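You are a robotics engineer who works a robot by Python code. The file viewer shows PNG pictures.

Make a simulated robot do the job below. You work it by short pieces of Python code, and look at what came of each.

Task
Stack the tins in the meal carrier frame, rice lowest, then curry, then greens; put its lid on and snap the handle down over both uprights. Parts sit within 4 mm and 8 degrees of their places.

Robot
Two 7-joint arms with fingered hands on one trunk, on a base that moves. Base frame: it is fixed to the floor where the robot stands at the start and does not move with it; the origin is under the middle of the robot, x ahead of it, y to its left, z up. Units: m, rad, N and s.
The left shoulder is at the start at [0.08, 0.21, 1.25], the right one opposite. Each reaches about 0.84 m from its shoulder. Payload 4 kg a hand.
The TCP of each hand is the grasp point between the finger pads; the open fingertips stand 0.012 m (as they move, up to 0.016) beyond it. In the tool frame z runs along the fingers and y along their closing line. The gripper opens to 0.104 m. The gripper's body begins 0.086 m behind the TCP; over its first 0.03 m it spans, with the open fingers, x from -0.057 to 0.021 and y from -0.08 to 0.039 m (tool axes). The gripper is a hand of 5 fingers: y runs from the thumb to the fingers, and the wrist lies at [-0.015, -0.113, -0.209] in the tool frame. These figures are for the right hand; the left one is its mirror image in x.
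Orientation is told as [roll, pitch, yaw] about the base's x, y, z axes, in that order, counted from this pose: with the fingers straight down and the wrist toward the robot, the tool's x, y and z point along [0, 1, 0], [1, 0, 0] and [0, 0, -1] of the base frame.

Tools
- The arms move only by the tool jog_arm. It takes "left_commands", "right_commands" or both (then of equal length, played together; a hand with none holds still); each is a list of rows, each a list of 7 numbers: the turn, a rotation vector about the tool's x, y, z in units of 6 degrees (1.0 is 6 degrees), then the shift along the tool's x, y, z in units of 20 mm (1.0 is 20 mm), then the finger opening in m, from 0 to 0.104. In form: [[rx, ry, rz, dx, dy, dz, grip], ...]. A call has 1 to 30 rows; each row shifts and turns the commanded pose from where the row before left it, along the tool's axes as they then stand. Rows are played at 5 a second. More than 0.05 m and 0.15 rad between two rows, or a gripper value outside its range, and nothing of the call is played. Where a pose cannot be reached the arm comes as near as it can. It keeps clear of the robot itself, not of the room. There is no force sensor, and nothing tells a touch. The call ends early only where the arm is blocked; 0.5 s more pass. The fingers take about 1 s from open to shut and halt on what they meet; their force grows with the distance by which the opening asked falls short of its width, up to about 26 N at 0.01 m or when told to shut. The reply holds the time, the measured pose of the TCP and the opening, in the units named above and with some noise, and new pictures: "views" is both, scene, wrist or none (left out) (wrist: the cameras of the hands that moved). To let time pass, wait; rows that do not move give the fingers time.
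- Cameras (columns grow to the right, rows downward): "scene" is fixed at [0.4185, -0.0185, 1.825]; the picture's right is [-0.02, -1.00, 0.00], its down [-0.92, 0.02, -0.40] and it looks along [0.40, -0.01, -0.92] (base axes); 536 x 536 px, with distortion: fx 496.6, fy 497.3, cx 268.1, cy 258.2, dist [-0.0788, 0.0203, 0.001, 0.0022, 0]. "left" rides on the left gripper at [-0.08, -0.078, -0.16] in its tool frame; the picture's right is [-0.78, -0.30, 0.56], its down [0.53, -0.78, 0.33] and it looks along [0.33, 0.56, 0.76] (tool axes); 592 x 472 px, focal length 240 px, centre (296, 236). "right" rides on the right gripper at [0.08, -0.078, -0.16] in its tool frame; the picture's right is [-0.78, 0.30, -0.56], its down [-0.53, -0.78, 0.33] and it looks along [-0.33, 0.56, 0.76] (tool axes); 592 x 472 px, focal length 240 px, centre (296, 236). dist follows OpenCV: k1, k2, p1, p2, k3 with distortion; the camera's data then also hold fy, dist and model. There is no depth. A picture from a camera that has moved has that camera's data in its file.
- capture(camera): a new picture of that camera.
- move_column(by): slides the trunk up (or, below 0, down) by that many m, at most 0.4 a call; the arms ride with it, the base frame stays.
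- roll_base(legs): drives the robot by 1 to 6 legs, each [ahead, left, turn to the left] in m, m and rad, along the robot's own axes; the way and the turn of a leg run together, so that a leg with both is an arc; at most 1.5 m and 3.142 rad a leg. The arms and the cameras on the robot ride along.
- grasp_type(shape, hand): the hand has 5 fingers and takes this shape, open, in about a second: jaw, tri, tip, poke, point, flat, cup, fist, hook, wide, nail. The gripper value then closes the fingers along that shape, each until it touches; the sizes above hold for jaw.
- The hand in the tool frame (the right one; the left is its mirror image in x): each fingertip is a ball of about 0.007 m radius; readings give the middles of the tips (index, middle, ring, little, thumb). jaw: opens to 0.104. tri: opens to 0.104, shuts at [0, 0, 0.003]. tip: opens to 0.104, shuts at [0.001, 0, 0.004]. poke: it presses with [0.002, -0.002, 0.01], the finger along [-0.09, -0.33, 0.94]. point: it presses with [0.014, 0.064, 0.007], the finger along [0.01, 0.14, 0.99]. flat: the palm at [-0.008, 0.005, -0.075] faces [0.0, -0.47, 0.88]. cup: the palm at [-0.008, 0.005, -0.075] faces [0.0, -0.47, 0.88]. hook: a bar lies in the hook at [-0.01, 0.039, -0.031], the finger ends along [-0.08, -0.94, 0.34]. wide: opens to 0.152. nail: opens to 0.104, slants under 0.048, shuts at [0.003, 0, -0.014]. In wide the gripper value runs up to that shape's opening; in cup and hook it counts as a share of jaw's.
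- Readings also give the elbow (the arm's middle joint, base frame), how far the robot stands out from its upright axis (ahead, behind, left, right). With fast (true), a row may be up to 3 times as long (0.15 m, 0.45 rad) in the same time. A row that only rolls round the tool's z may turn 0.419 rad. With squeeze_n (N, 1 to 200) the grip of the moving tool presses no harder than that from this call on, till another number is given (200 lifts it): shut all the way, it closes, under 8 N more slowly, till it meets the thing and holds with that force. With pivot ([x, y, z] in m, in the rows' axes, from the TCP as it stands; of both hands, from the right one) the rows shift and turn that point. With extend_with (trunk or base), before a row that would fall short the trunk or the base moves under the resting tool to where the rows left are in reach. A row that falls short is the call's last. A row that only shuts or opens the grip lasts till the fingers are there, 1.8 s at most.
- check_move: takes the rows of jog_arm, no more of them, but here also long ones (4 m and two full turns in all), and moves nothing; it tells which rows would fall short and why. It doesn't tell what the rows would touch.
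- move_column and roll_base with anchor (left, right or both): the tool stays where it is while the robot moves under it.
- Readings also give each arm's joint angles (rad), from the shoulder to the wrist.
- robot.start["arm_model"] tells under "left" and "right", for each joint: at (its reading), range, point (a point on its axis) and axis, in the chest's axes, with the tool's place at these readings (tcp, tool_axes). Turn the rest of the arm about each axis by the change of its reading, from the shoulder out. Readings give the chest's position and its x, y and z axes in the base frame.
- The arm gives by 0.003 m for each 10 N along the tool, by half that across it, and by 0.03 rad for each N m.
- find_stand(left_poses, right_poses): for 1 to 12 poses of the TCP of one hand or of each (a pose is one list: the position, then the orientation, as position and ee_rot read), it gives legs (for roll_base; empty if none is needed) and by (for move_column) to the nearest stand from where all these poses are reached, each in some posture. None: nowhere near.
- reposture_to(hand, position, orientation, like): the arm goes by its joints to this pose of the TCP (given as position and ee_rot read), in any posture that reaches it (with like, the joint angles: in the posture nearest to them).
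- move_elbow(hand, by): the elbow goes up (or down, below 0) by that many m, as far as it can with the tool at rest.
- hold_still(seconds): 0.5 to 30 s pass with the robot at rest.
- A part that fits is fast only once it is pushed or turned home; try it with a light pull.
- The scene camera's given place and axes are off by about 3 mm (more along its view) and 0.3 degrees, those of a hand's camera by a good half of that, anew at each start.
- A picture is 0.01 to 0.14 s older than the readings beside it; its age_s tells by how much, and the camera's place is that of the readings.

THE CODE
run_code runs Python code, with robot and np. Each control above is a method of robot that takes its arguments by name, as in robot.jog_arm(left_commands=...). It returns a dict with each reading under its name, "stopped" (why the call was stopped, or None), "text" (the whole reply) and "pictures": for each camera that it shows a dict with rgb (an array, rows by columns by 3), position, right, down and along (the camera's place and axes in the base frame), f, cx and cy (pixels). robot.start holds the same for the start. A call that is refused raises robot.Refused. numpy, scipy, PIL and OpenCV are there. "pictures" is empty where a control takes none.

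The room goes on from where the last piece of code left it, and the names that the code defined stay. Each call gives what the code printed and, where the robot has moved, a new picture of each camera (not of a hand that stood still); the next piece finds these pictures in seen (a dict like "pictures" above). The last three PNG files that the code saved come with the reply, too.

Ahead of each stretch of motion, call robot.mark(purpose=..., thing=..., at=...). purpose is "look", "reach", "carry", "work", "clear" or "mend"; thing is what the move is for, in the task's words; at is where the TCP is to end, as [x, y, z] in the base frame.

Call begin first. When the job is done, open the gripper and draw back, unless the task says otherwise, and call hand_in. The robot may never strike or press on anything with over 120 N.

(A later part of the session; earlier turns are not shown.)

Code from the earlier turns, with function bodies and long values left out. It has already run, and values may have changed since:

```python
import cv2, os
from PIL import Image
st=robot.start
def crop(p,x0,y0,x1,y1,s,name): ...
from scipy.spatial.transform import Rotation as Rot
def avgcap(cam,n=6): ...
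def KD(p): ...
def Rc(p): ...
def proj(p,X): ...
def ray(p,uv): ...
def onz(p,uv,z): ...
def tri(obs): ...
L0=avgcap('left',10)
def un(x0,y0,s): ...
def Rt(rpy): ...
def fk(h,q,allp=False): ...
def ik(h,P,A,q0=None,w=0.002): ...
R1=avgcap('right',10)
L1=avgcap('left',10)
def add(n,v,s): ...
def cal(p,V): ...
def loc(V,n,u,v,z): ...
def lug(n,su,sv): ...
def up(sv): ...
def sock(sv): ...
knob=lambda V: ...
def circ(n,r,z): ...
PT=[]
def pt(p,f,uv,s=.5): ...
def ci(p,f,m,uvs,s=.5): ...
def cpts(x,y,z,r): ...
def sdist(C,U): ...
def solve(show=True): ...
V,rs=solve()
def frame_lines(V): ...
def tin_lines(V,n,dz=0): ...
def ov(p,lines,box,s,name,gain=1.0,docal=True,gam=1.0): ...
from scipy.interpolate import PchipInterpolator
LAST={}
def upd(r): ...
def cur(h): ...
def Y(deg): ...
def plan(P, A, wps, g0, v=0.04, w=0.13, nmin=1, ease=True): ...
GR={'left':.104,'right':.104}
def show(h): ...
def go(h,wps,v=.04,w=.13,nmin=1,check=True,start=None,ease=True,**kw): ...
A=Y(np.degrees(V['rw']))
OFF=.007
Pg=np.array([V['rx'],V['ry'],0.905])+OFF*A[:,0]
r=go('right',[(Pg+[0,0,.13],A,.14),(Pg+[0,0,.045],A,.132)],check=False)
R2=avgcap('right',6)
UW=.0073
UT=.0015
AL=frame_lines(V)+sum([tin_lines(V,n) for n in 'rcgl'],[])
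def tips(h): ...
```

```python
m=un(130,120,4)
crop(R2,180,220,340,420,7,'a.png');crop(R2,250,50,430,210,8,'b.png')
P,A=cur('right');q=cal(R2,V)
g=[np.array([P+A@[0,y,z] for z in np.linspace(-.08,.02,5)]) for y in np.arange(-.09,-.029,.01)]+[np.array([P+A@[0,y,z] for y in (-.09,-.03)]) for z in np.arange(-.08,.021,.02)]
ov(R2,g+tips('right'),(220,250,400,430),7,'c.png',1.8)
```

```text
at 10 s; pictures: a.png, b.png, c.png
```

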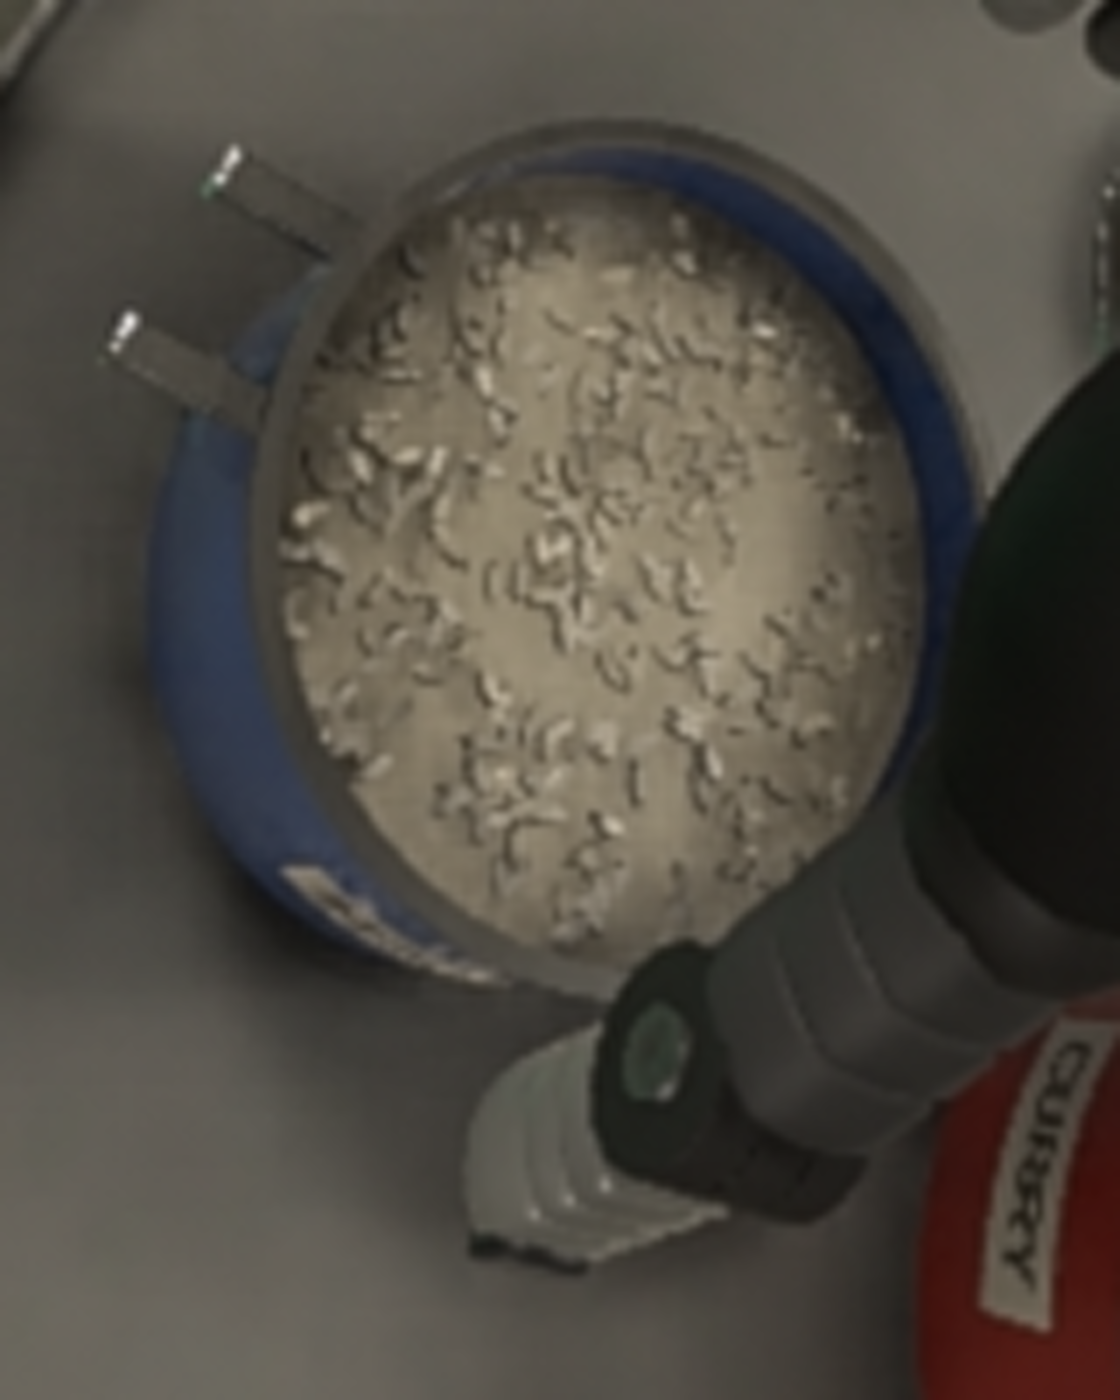

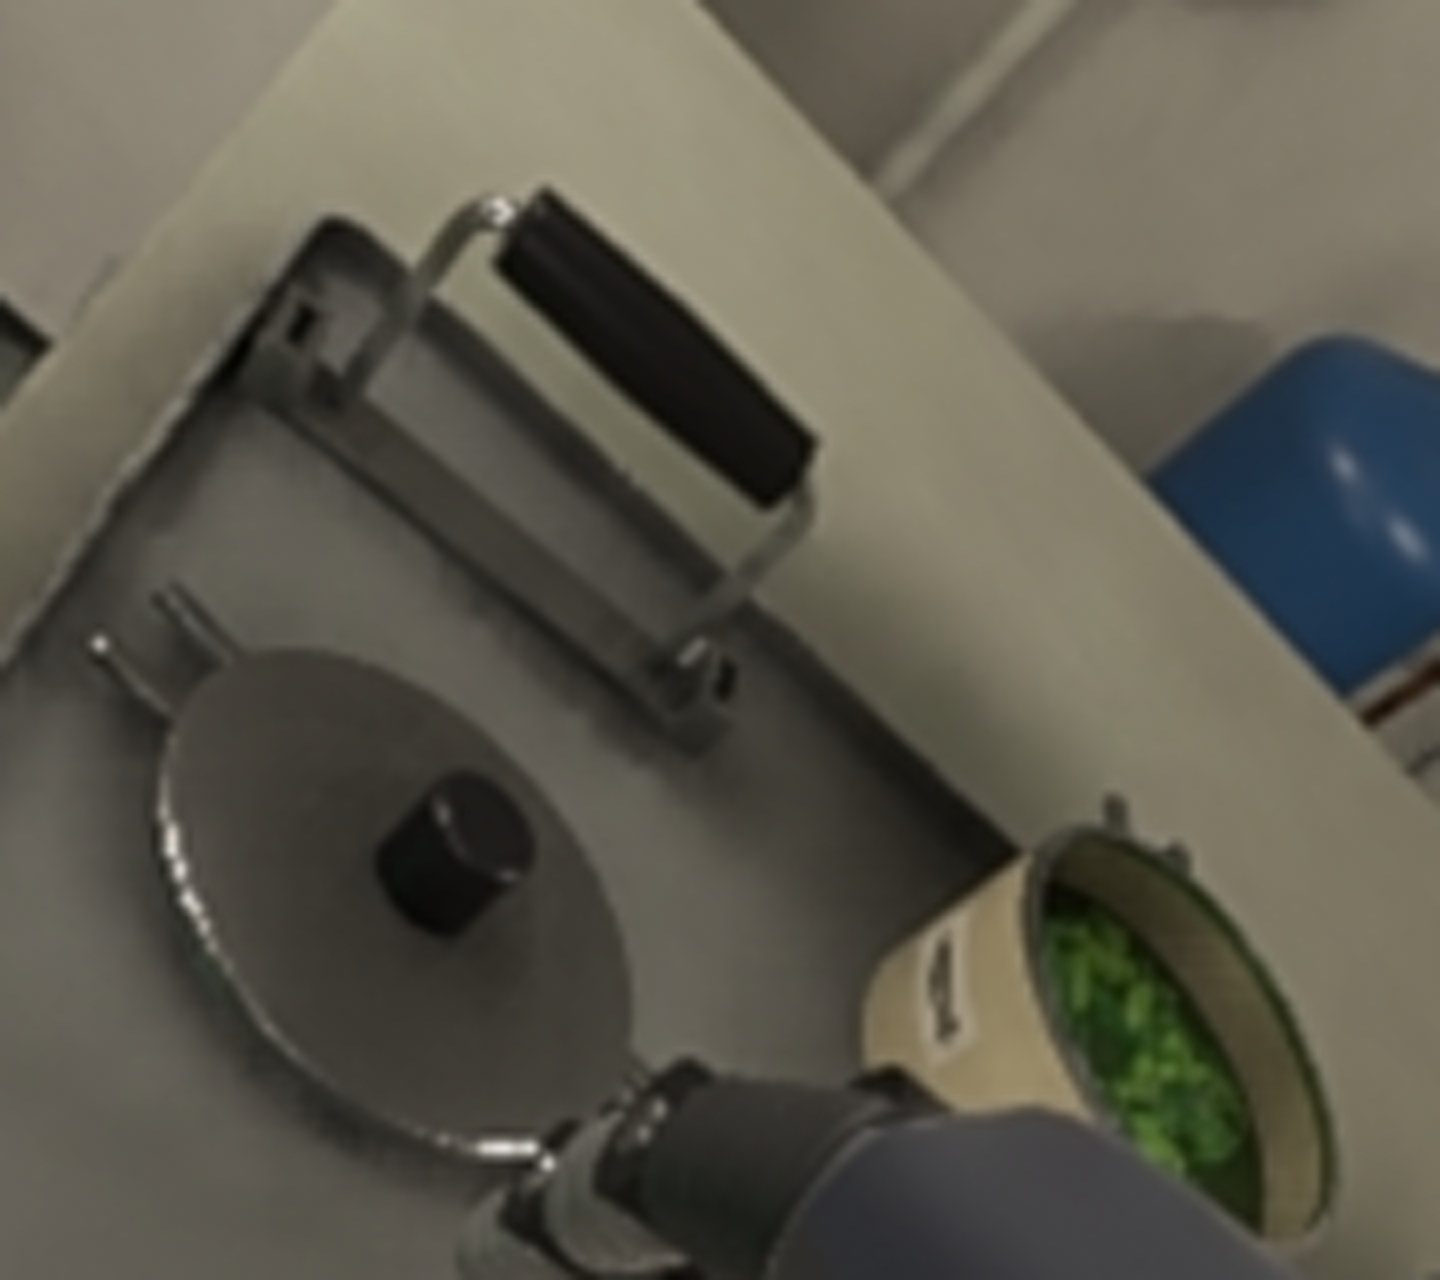

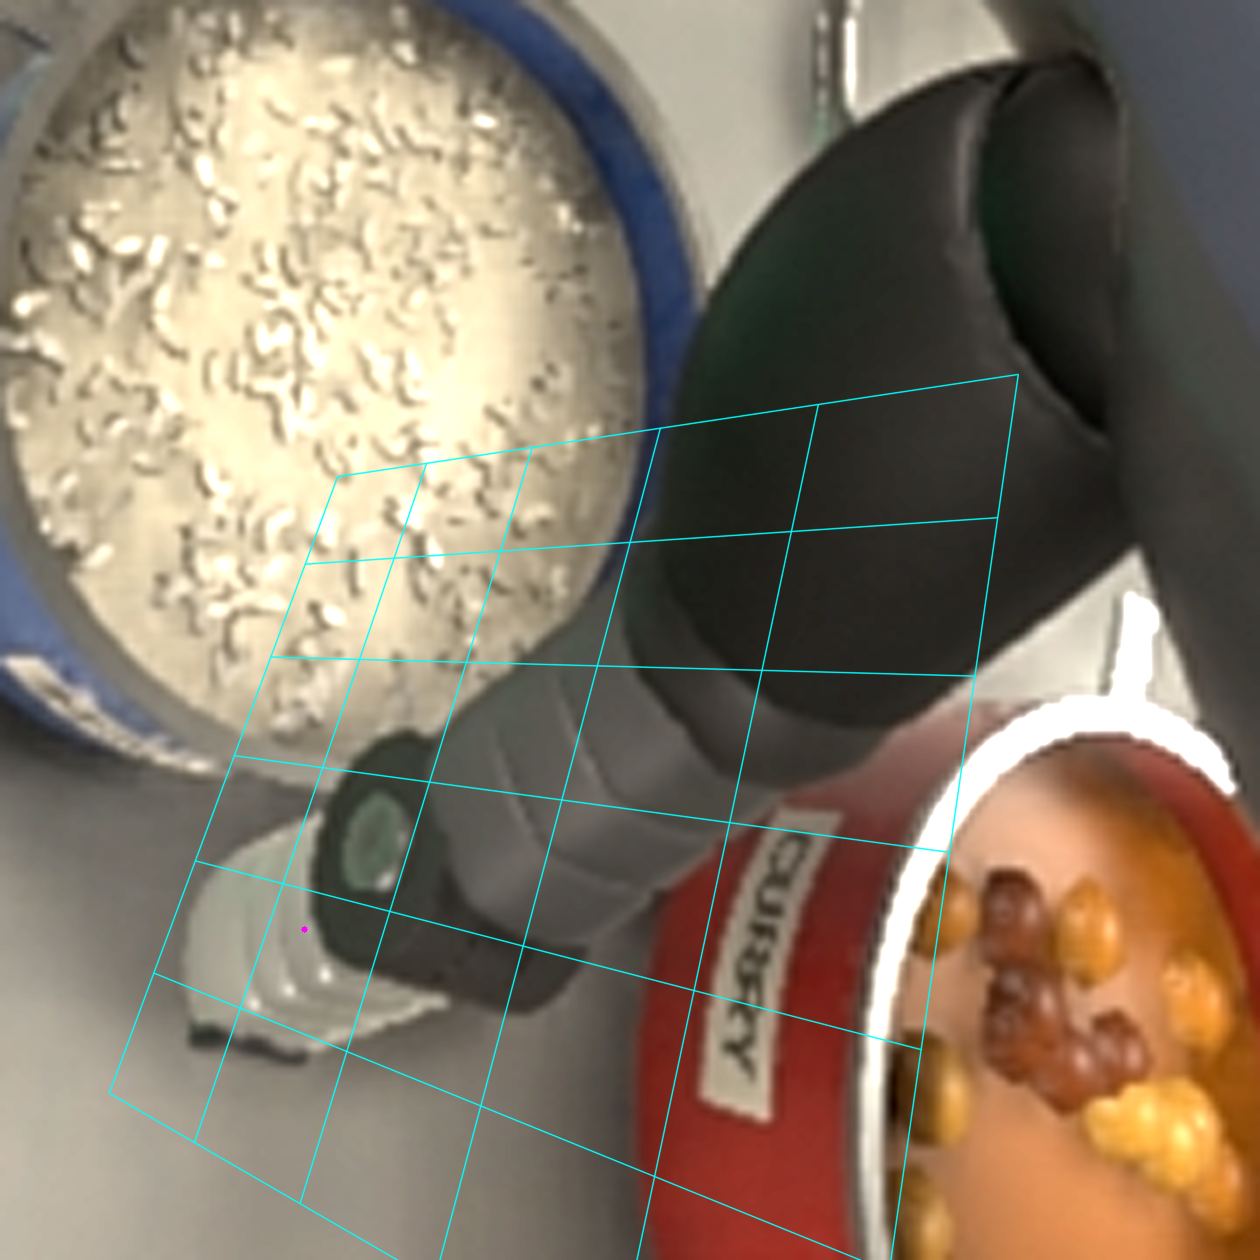

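```python
m=un(180,220,7);m2=un(250,50,8)
ci(R2,circ('r','rr','zr'),m,[(265,560),(330,290),(450,185),(620,135),(800,210),(920,360),(320,770),(420,915),(560,985)],.6)
pt(R2,lug('r',1,1),m(222,170),.8);pt(R2,lug('r',-1,1),m(117,338),.8)
ci(R2,circ('r','rb','zb'),m,[(148,620),(190,780),(280,910),(175,450)],1)
ci(R2,circ('l','lr','lz'),m2,[(162,800),(290,650),(450,700),(632,1000),(490,1148),(270,1030)])
pt(R2,lug('l',1,1),m2(165,590),.6);pt(R2,lug('l',-1,1),m2(97,643),.6);pt(R2,knob,m2(482,828))
pt(R2,sock(1),m2(303,322));pt(R2,sock(-1),m2(725,678))
pt(R2,lug('g',-1,1),m2(1113,797),.6);pt(R2,lug('g',1,1),m2(1177,847),.6)
ci(R2,circ('g','rr','zr'),m2,[(1035,900),(1085,835),(1240,930),(1332,1170),(1070,1050)])
ci(R2,circ('c','rr','zr'),un(130,120,4),[(858,1150),(885,1010),(990,928),(1050,950),(1130,1090)],.8)
crop(R2,470,155,540,215,12,'b.png')
pt(R2,up(1),(518.5,179.5),.8)
V,rs=solve()
def toolpose(p):
    # tool pose that belongs to a hand camera's nominal data
    n=p['cam'];ref=REF[n];R=Rc(p).T@ref[1];return p['position']-R@ref[0],R
REF={}
for n,h in(('R','right'),('L','left')):
    P_,A_=np.array(st[h+'_position']),Rt(st[h+'_ee_rot']);p=st['pictures'][h]
    REF[n]=(A_.T@(p['position']-P_),Rc(p)@A_)
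print(REF)
P,A=toolpose(R1)
g=[np.array([P+A@[0,y,z] for z in np.linspace(-.06,.02,5)]) for y in np.arange(-.074,-.033,.01)]+[np.array([P+A@[0,y,z] for y in (-.074,-.034)]) for z in np.arange(-.06,.021,.01)]
ov(R1,g+[P+A@[0,-.059,.0014]],(230,280,360,400),9,'c.png',1.8)
```

```text
rms 0.8884815908046841
St0=0.0055±3.2; Sr0=-0.0009±2.4; St1=-0.0011±2.4; Sr1=-0.0047±3.2; St2=0.0043±2.1; Sr2=-0.0031±1.6; Rt0=0.0023±1.1; Rr0=0.0026±1.2; Rt1=0.0007±0.8; Rr1=-0.0021±1.2; Rt2=0.0004±1.4; Rr2=-0.0018±1.1; Lt0=0.0008±1.2; Lr0=-0.0055±1.7; Lt1=-0.0015±1.2; Lr1=-0.0002±2.0; Lt2=0.0012±1.6; Lr2=0.0000±1.4; rx=0.7389±0.4; ry=-0.1762±0.4; rw=78.7d±0.2; cx=0.8803±0.5; cy=-0.2572±0.5; cw=-16.1d±0.4; gx=0.9433±0.6; gy=0.0924±0.6; gw=2.7d±0.4; lx=0.7630±0.5; ly=0.0434±0.6; lw=69.5d±0.2; fx=0.9123±0.6; fy=-0.0822±0.6; fw=-10.5d±0.5; hx=0.7705±0.7; hy=0.1616±0.9; hw=84.4d±0.4; zr=0.9187±1.8; rr=0.0536±0.1; lt=0.0715±0.2; ls=0.0122±0.2; zl=0.9143±1.9; lr=0.0547±0.2; lz=0.8764±1.9; llz=0.8747±1.9; kz=0.8976±1.9; fu=0.0595±0.4; ft=1.0703±1.9; fr=0.0627±0.4; fz=0.8718±2.0; hz=0.8825±2.0; hs=0.0599±0.4; zb=0.8712±2.2; rb=0.0544±0.7
{'R': (array([ 0.08  , -0.0779, -0.1605]), array([[-0.7769,  0.2954, -0.5559],
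       [-0.5339, -0.7771,  0.3333],
       [-0.3335,  0.5558,  0.7615]])), 'L': (array([-0.0792, -0.0773, -0.1586]), array([[-0.7738, -0.2965,  0.5597],
       [ 0.5374, -0.7751,  0.3324],
       [ 0.3353,  0.558 ,  0.7591]]))}
at 10 s; pictures: b.png, c.png
```

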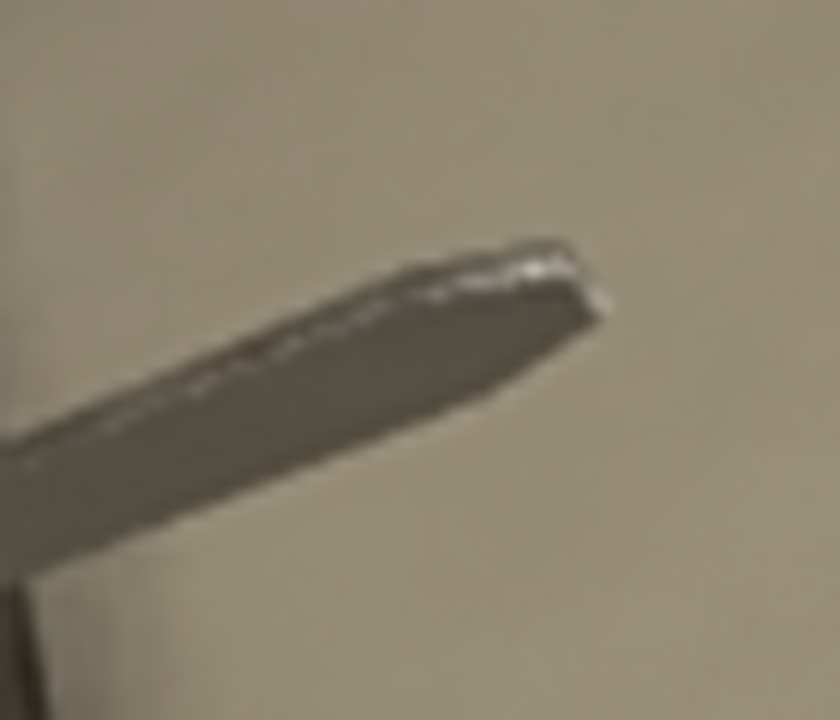

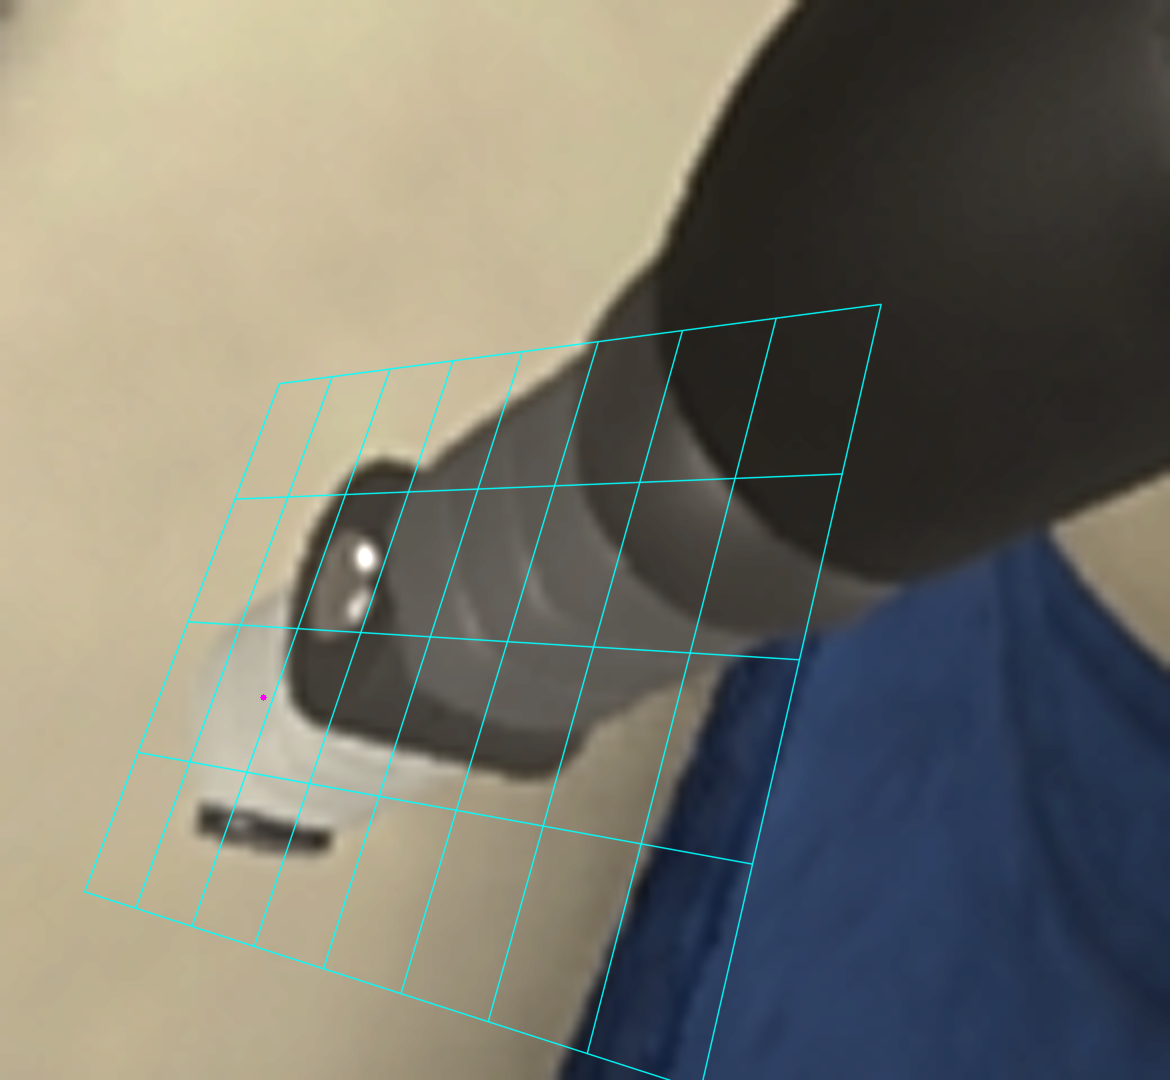

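```python
PT[-1]=(R2,up(1),np.array([518.3,177.9]),.6)
V,rs=solve(False)
print({k:round(V[k],4) for k in['rx','ry','rw','fx','fy','fw','zr','ft']})
A=Y(np.degrees(V['rw']))
Pg=np.array([V['rx'],V['ry'],0.906])+OFF*A[:,0]
r=go('right',[(Pg+[0,0,.02],A,.132),(Pg,A,.130)],v=.02,check=False)
def grip(h,g,n=1,**kw):
    gs=np.linspace(GR[h],g,n+1)[1:]
    r=upd(robot.jog_arm(**{h+'_commands':[[0,0,0,0,0,0,float(x)] for x in gs]},**kw));GR[h]=g;show(h);print(LAST[h+'_fingertips']);return r
r=grip('right',.092,3)
R3=avgcap('right',6);R3['cam']='R'
AL=frame_lines(V)+sum([tin_lines(V,n) for n in 'rcgl'],[])
ov(R3,AL+tips('right'),(170,170,400,420),5,'a.png',1.5)
```

```text
{'rx': np.float64(0.739), 'ry': np.float64(-0.1762), 'rw': np.float64(1.3742), 'fx': np.float64(0.9121), 'fy': np.float64(-0.082), 'fw': np.float64(-0.178), 'zr': np.float64(0.9188), 'ft': np.float64(1.0707)}
right [ 0.7317 -0.1745  0.9053] [-0.4   0.23 78.9 ] gap 0.131 q [0.949, 0.473, -1.168, 1.548, 1.012, -1.438, -1.127] t 11.0 stopped None
 err [-0.4122  0.3533 -0.7   ] [-0.3  -0.35  0.16]
right [ 0.7306 -0.1752  0.9054] [-0.4   0.4  79.07] gap 0.0988 q [0.949, 0.475, -1.168, 1.55, 1.012, -1.442, -1.126] t 13.1 stopped None
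[[0.0062, 0.0597, 0.0007], [-0.0108, 0.0605, 0.0026], [-0.0266, 0.0573, 0.0014], [-0.0424, 0.0554, -0.0191], [0.0009, -0.0562, 0.0015]]
at 13 s; pictures: scene, right, a.png
```

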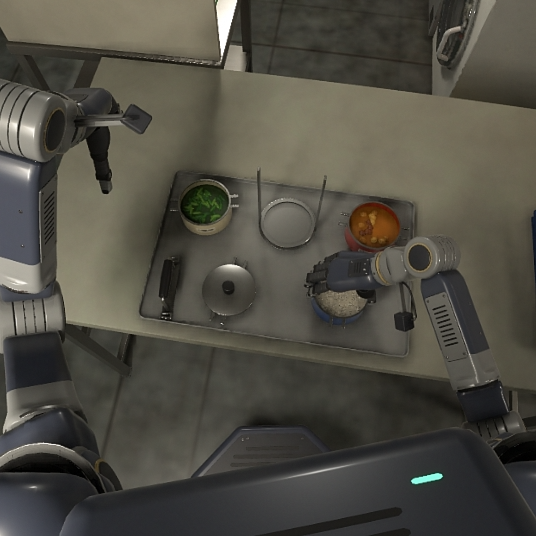

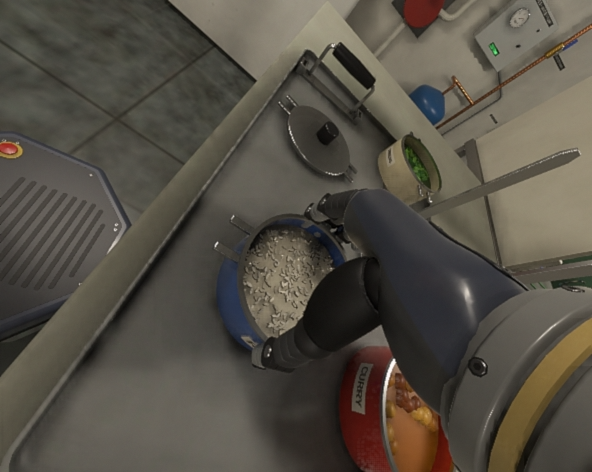

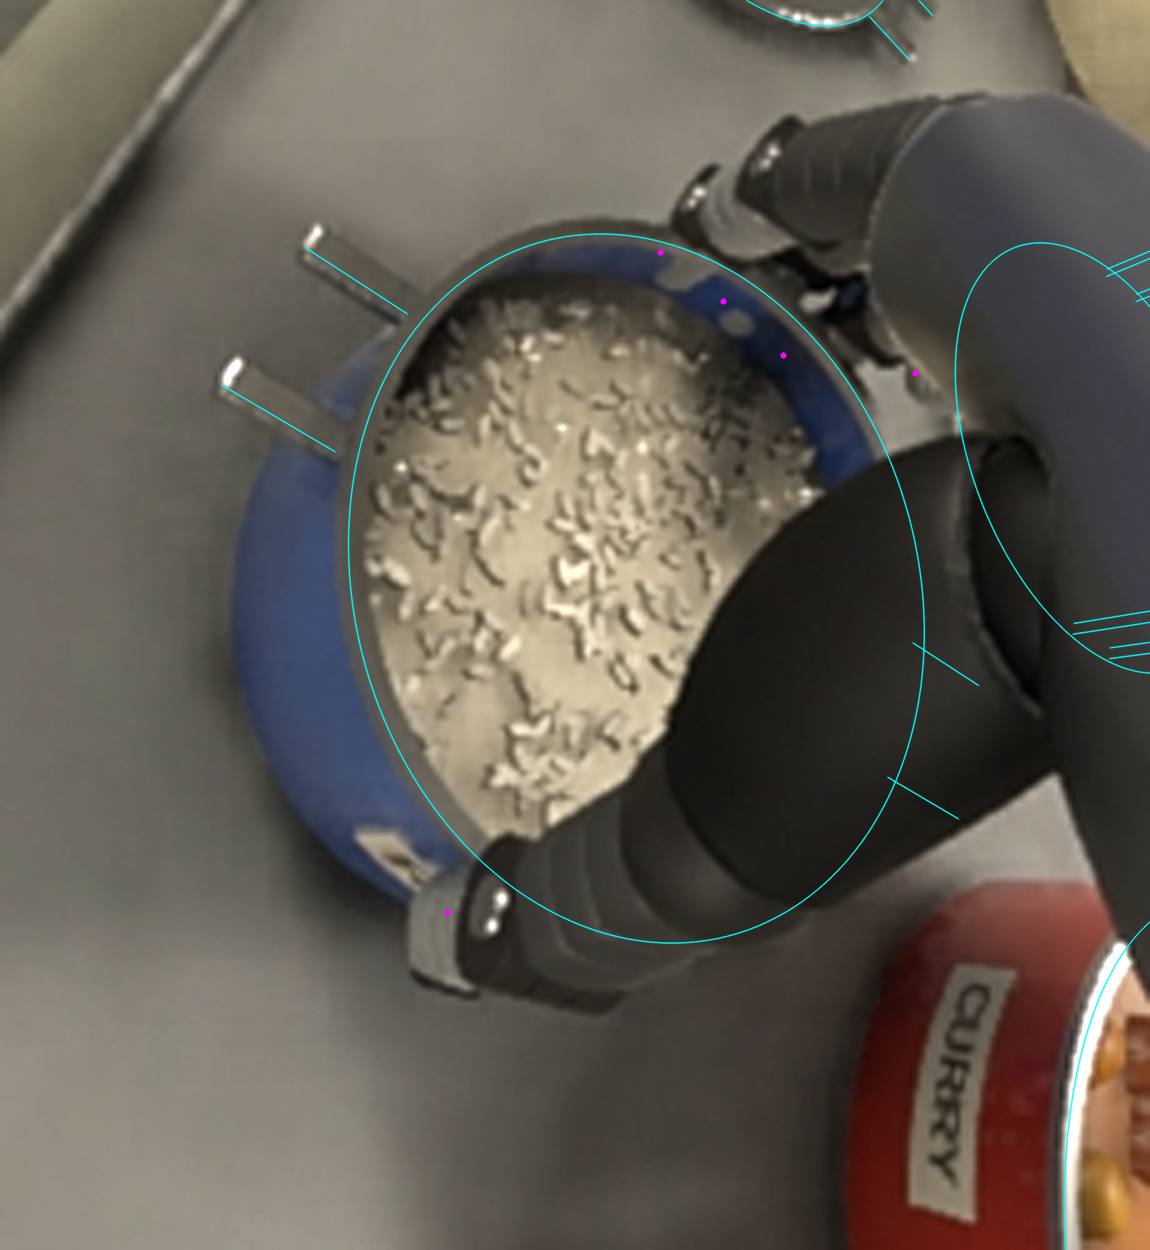

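```python
Af=Y(np.degrees(V['fw']));Pf=np.array([V['fx'],V['fy'],0.913])+OFF*Af[:,0]
robot.mark(purpose="carry",thing="rice tin",at=[float(x) for x in Pf])
r=go('right',[(Pg+[0,0,.045],A,.092)],v=.02,check=False)
print(LAST['right_fingertips'])
R4=avgcap('right',6);R4['cam']='R'
Image.fromarray(cv2.resize(np.hstack([R3['rgb'][190:390,200:370],R4['rgb'][190:390,200:370]]),None,fx=4.5,fy=4.5,interpolation=cv2.INTER_CUBIC)).save('a.png')
```

```text
right [ 0.7336 -0.1747  0.9507] [ 0.   -0.29 78.61] gap 0.0999 q [0.923, 0.557, -1.133, 1.635, 1.082, -1.511, -1.009] t 14.4 stopped None
 err [ 1.4878  0.1533 -0.3   ] [ 0.28 -0.06 -0.13]
[[0.0059, 0.0628, 0.0007], [-0.0106, 0.0615, 0.003], [-0.0265, 0.0593, 0.0003], [-0.0424, 0.0554, -0.0191], [0.0011, -0.0576, 0.0019]]
at 14 s; pictures: scene, right, a.png
```

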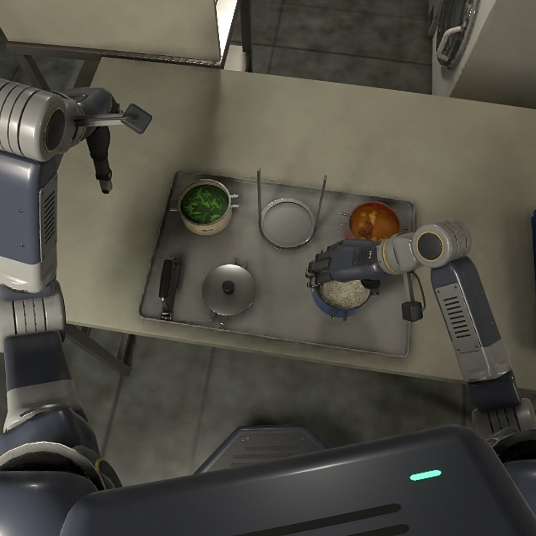

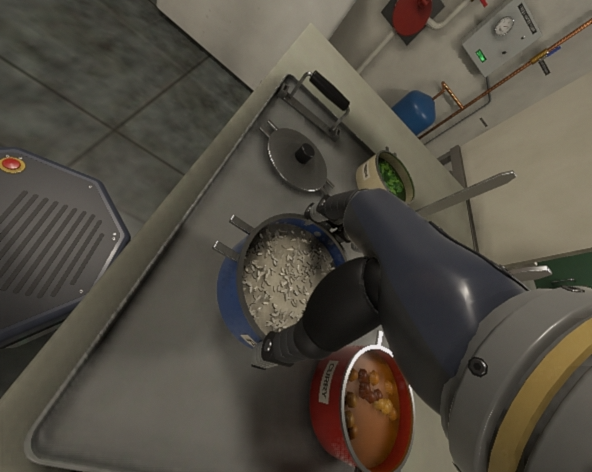

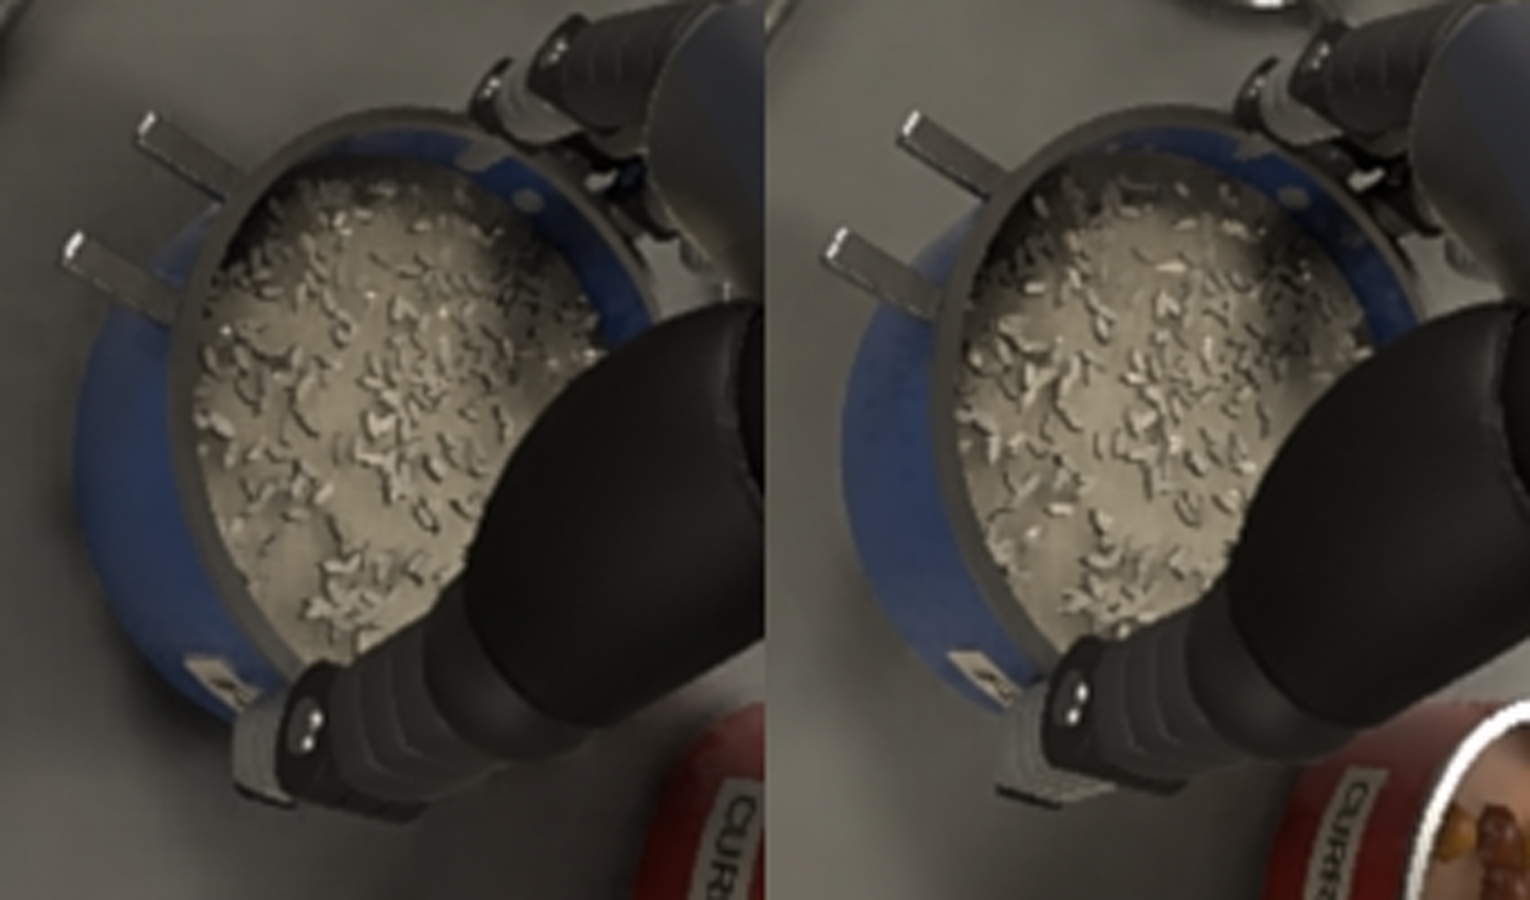

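```python
Ph=np.array([V['fx'],V['fy'],1.118])+OFF*Af[:,0]
wp=[(np.array([0.745,-0.172,1.03]),Y(58),.092),(np.array([0.80,-0.14,1.122]),Y(18),.092),(np.array([0.87,-0.095,1.128]),Y(-5),.092),(Ph,Af,.092)]
r=go('right',wp,v=.035,w=.12,views='wrist')
print(LAST['right_fingertips'])
p=r['pictures']['right'];P_,A_=cur('right');print(A_.T@(p['position']-P_),Rc(p)@A_)
R5=avgcap('right',8);R5['cam']='R';S5=avgcap('scene',6);S5['cam']='S';L5=avgcap('left',6);L5['cam']='L'
ov(R5,frame_lines(V),(150,170,400,420),5,'a.png',1.6)
ov(L5,frame_lines(V),(440,100,592,270),7,'b.png',1.6)
ov(S5,frame_lines(V),(230,120,370,260),8,'c.png',1.4)
```

```text
15 rows; check: every row is in reach
right fingertips at the last pose, as now bent (base frame): [[0.976, -0.08, 1.116], [0.973, -0.097, 1.114], [0.967, -0.112, 1.117], [0.96, -0.127, 1.135], [0.858, -0.064, 1.115]]
right [ 0.9144 -0.0742  1.1178] [ -0.11   0.23 -10.26] gap 0.101 q [0.065, 1.138, -0.866, 1.286, 0.325, -1.672, 0.908] t 18.0 stopped None
 err [ 1.0838  0.9431 -0.2   ] [-0.07  0.25 -0.06]
[[0.0059, 0.0605, 0.0014], [-0.0106, 0.0615, 0.003], [-0.0265, 0.0593, 0.0003], [-0.0429, 0.0566, -0.0174], [0.0006, -0.0573, 0.0017]]
[ 0.0798 -0.077  -0.1605] [[-0.7766  0.2963 -0.556 ]
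 [-0.5341 -0.7778  0.3315]
 [-0.3342  0.5543  0.7622]]
at 18 s; pictures: scene, right, a.png, b.png, c.png
```

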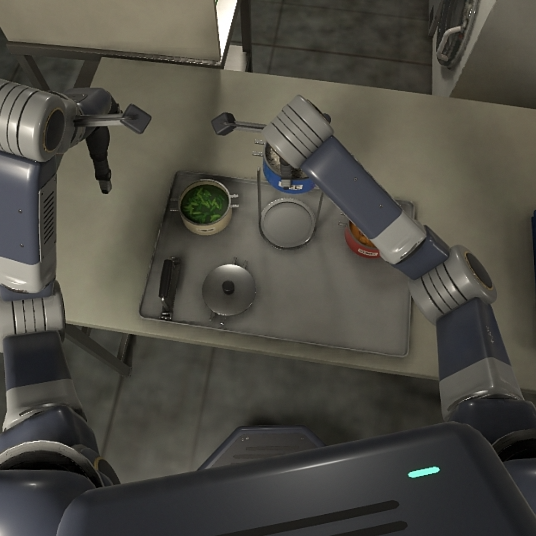

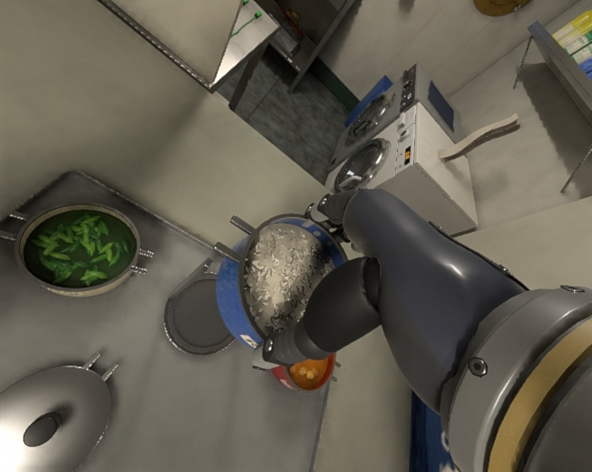

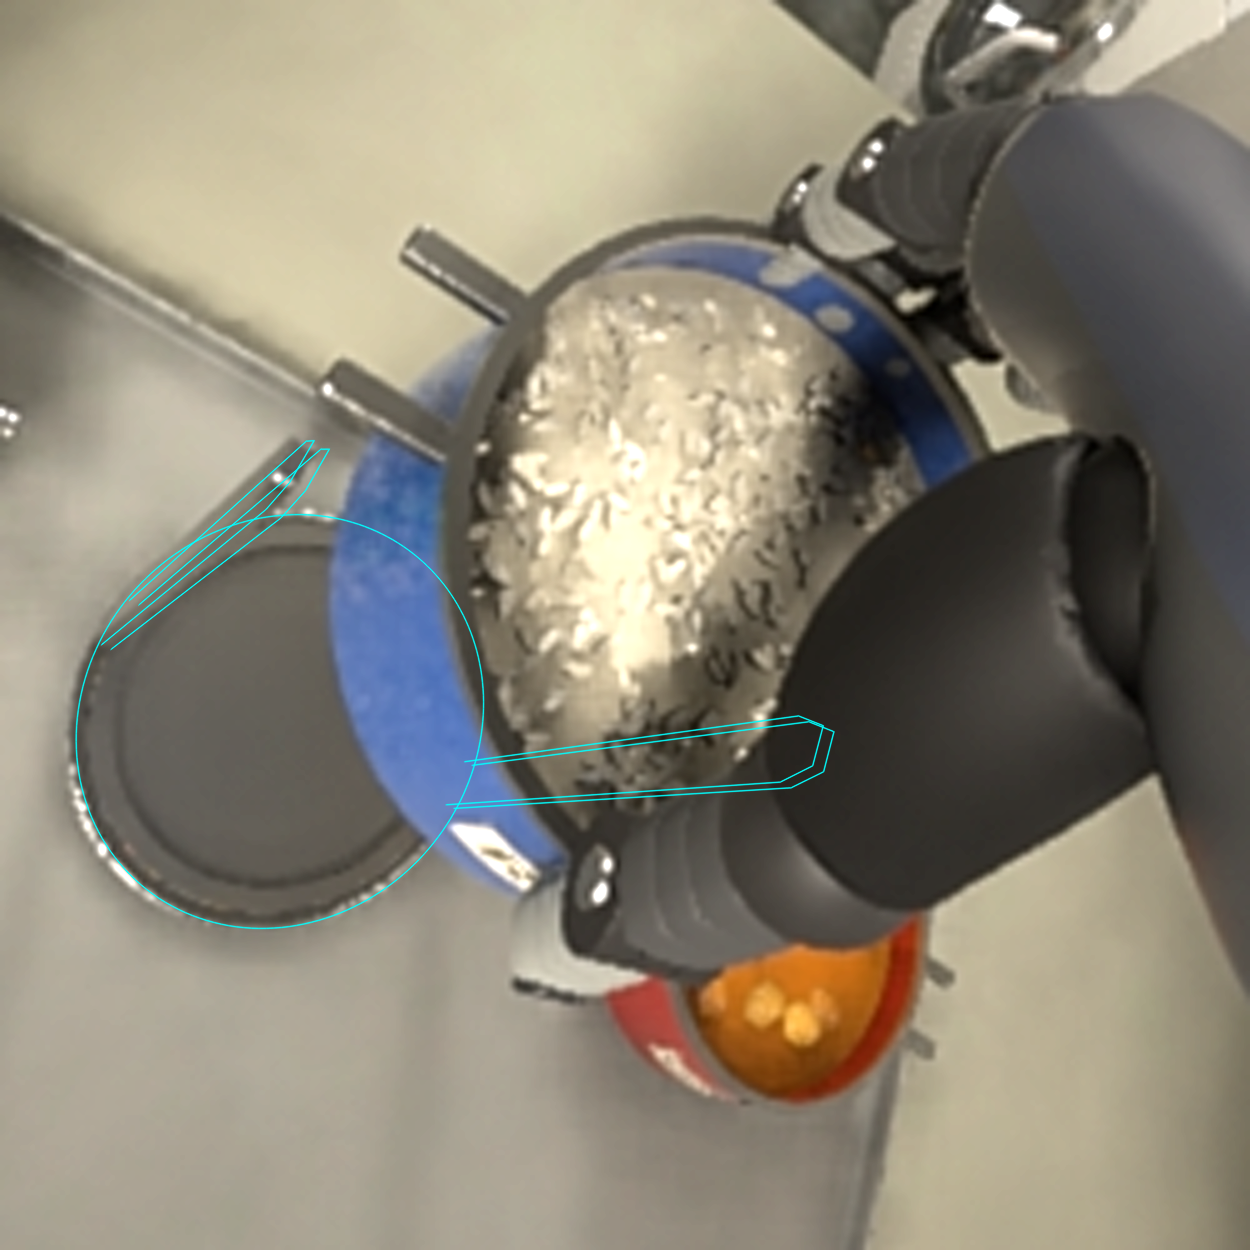

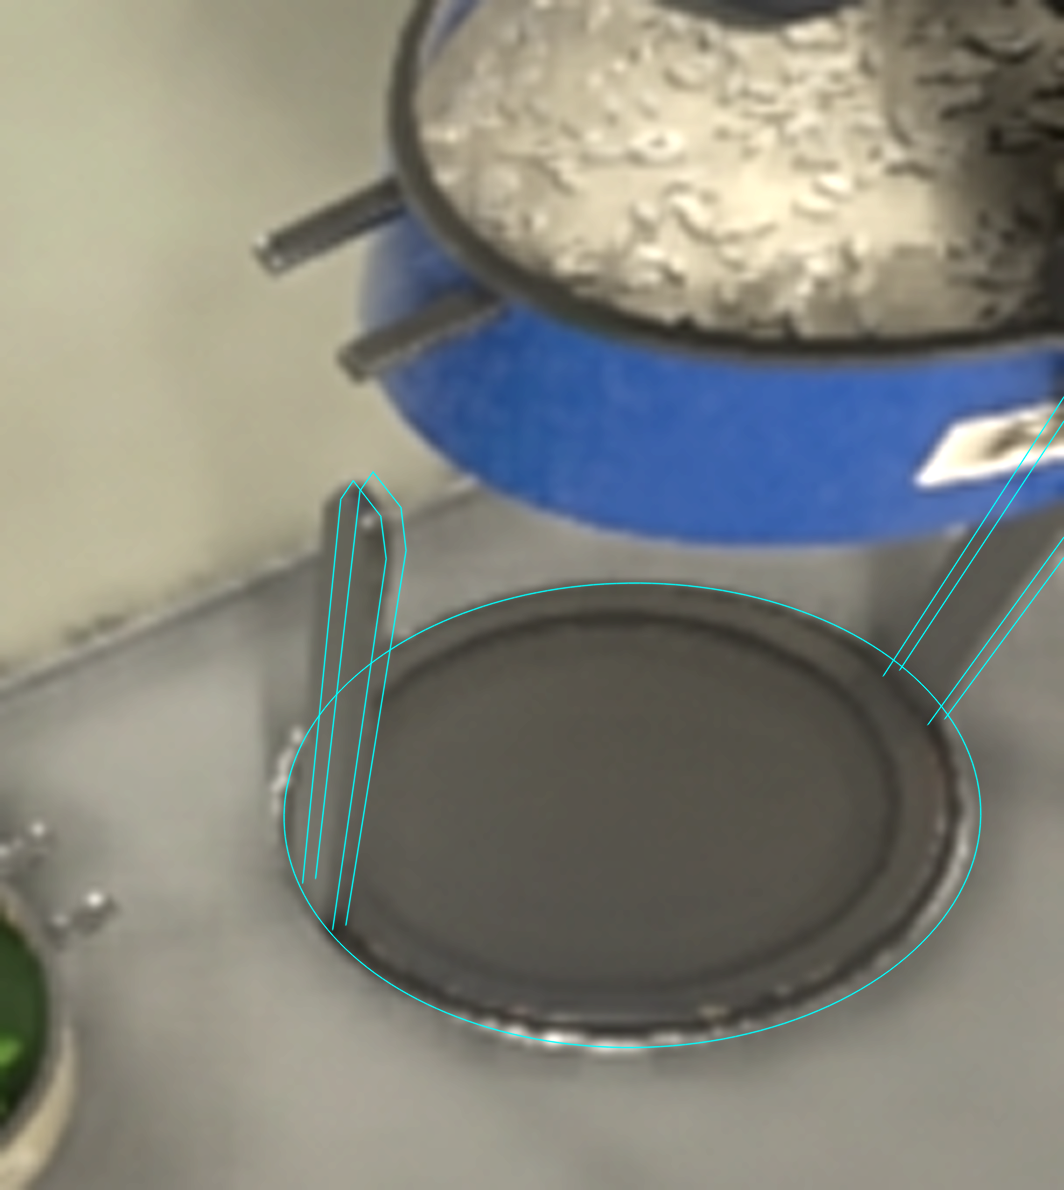

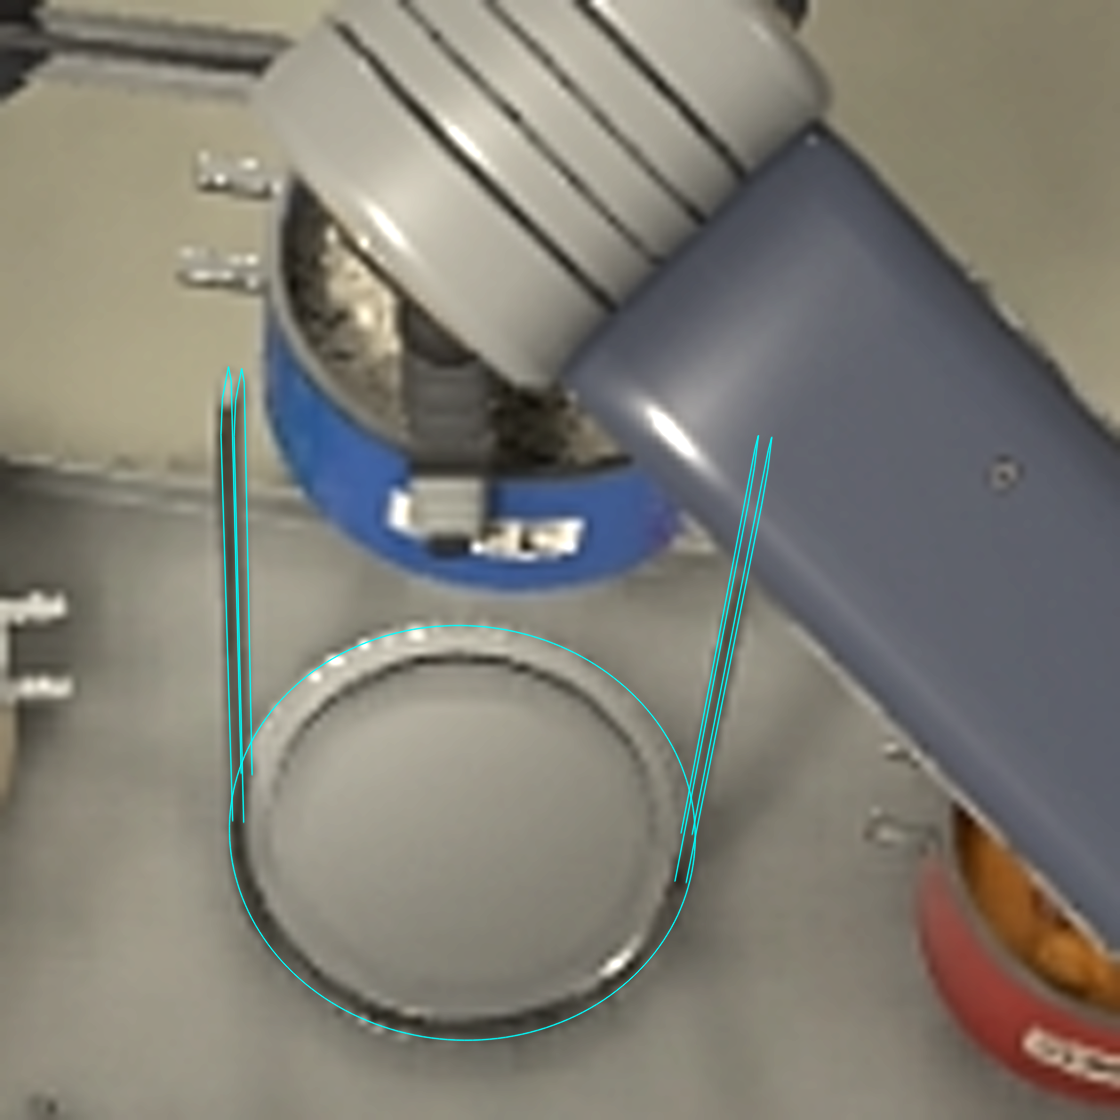

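```python
ov(R5,[],(158,205,258,360),9,'a.png',1.8)
ov(R5,[],(0,190,165,420),6,'b.png',1.8)
ov(L5,[],(380,60,592,270),6,'c.png',1.6)
```

```text
at 18 s; pictures: a.png, b.png, c.png
```

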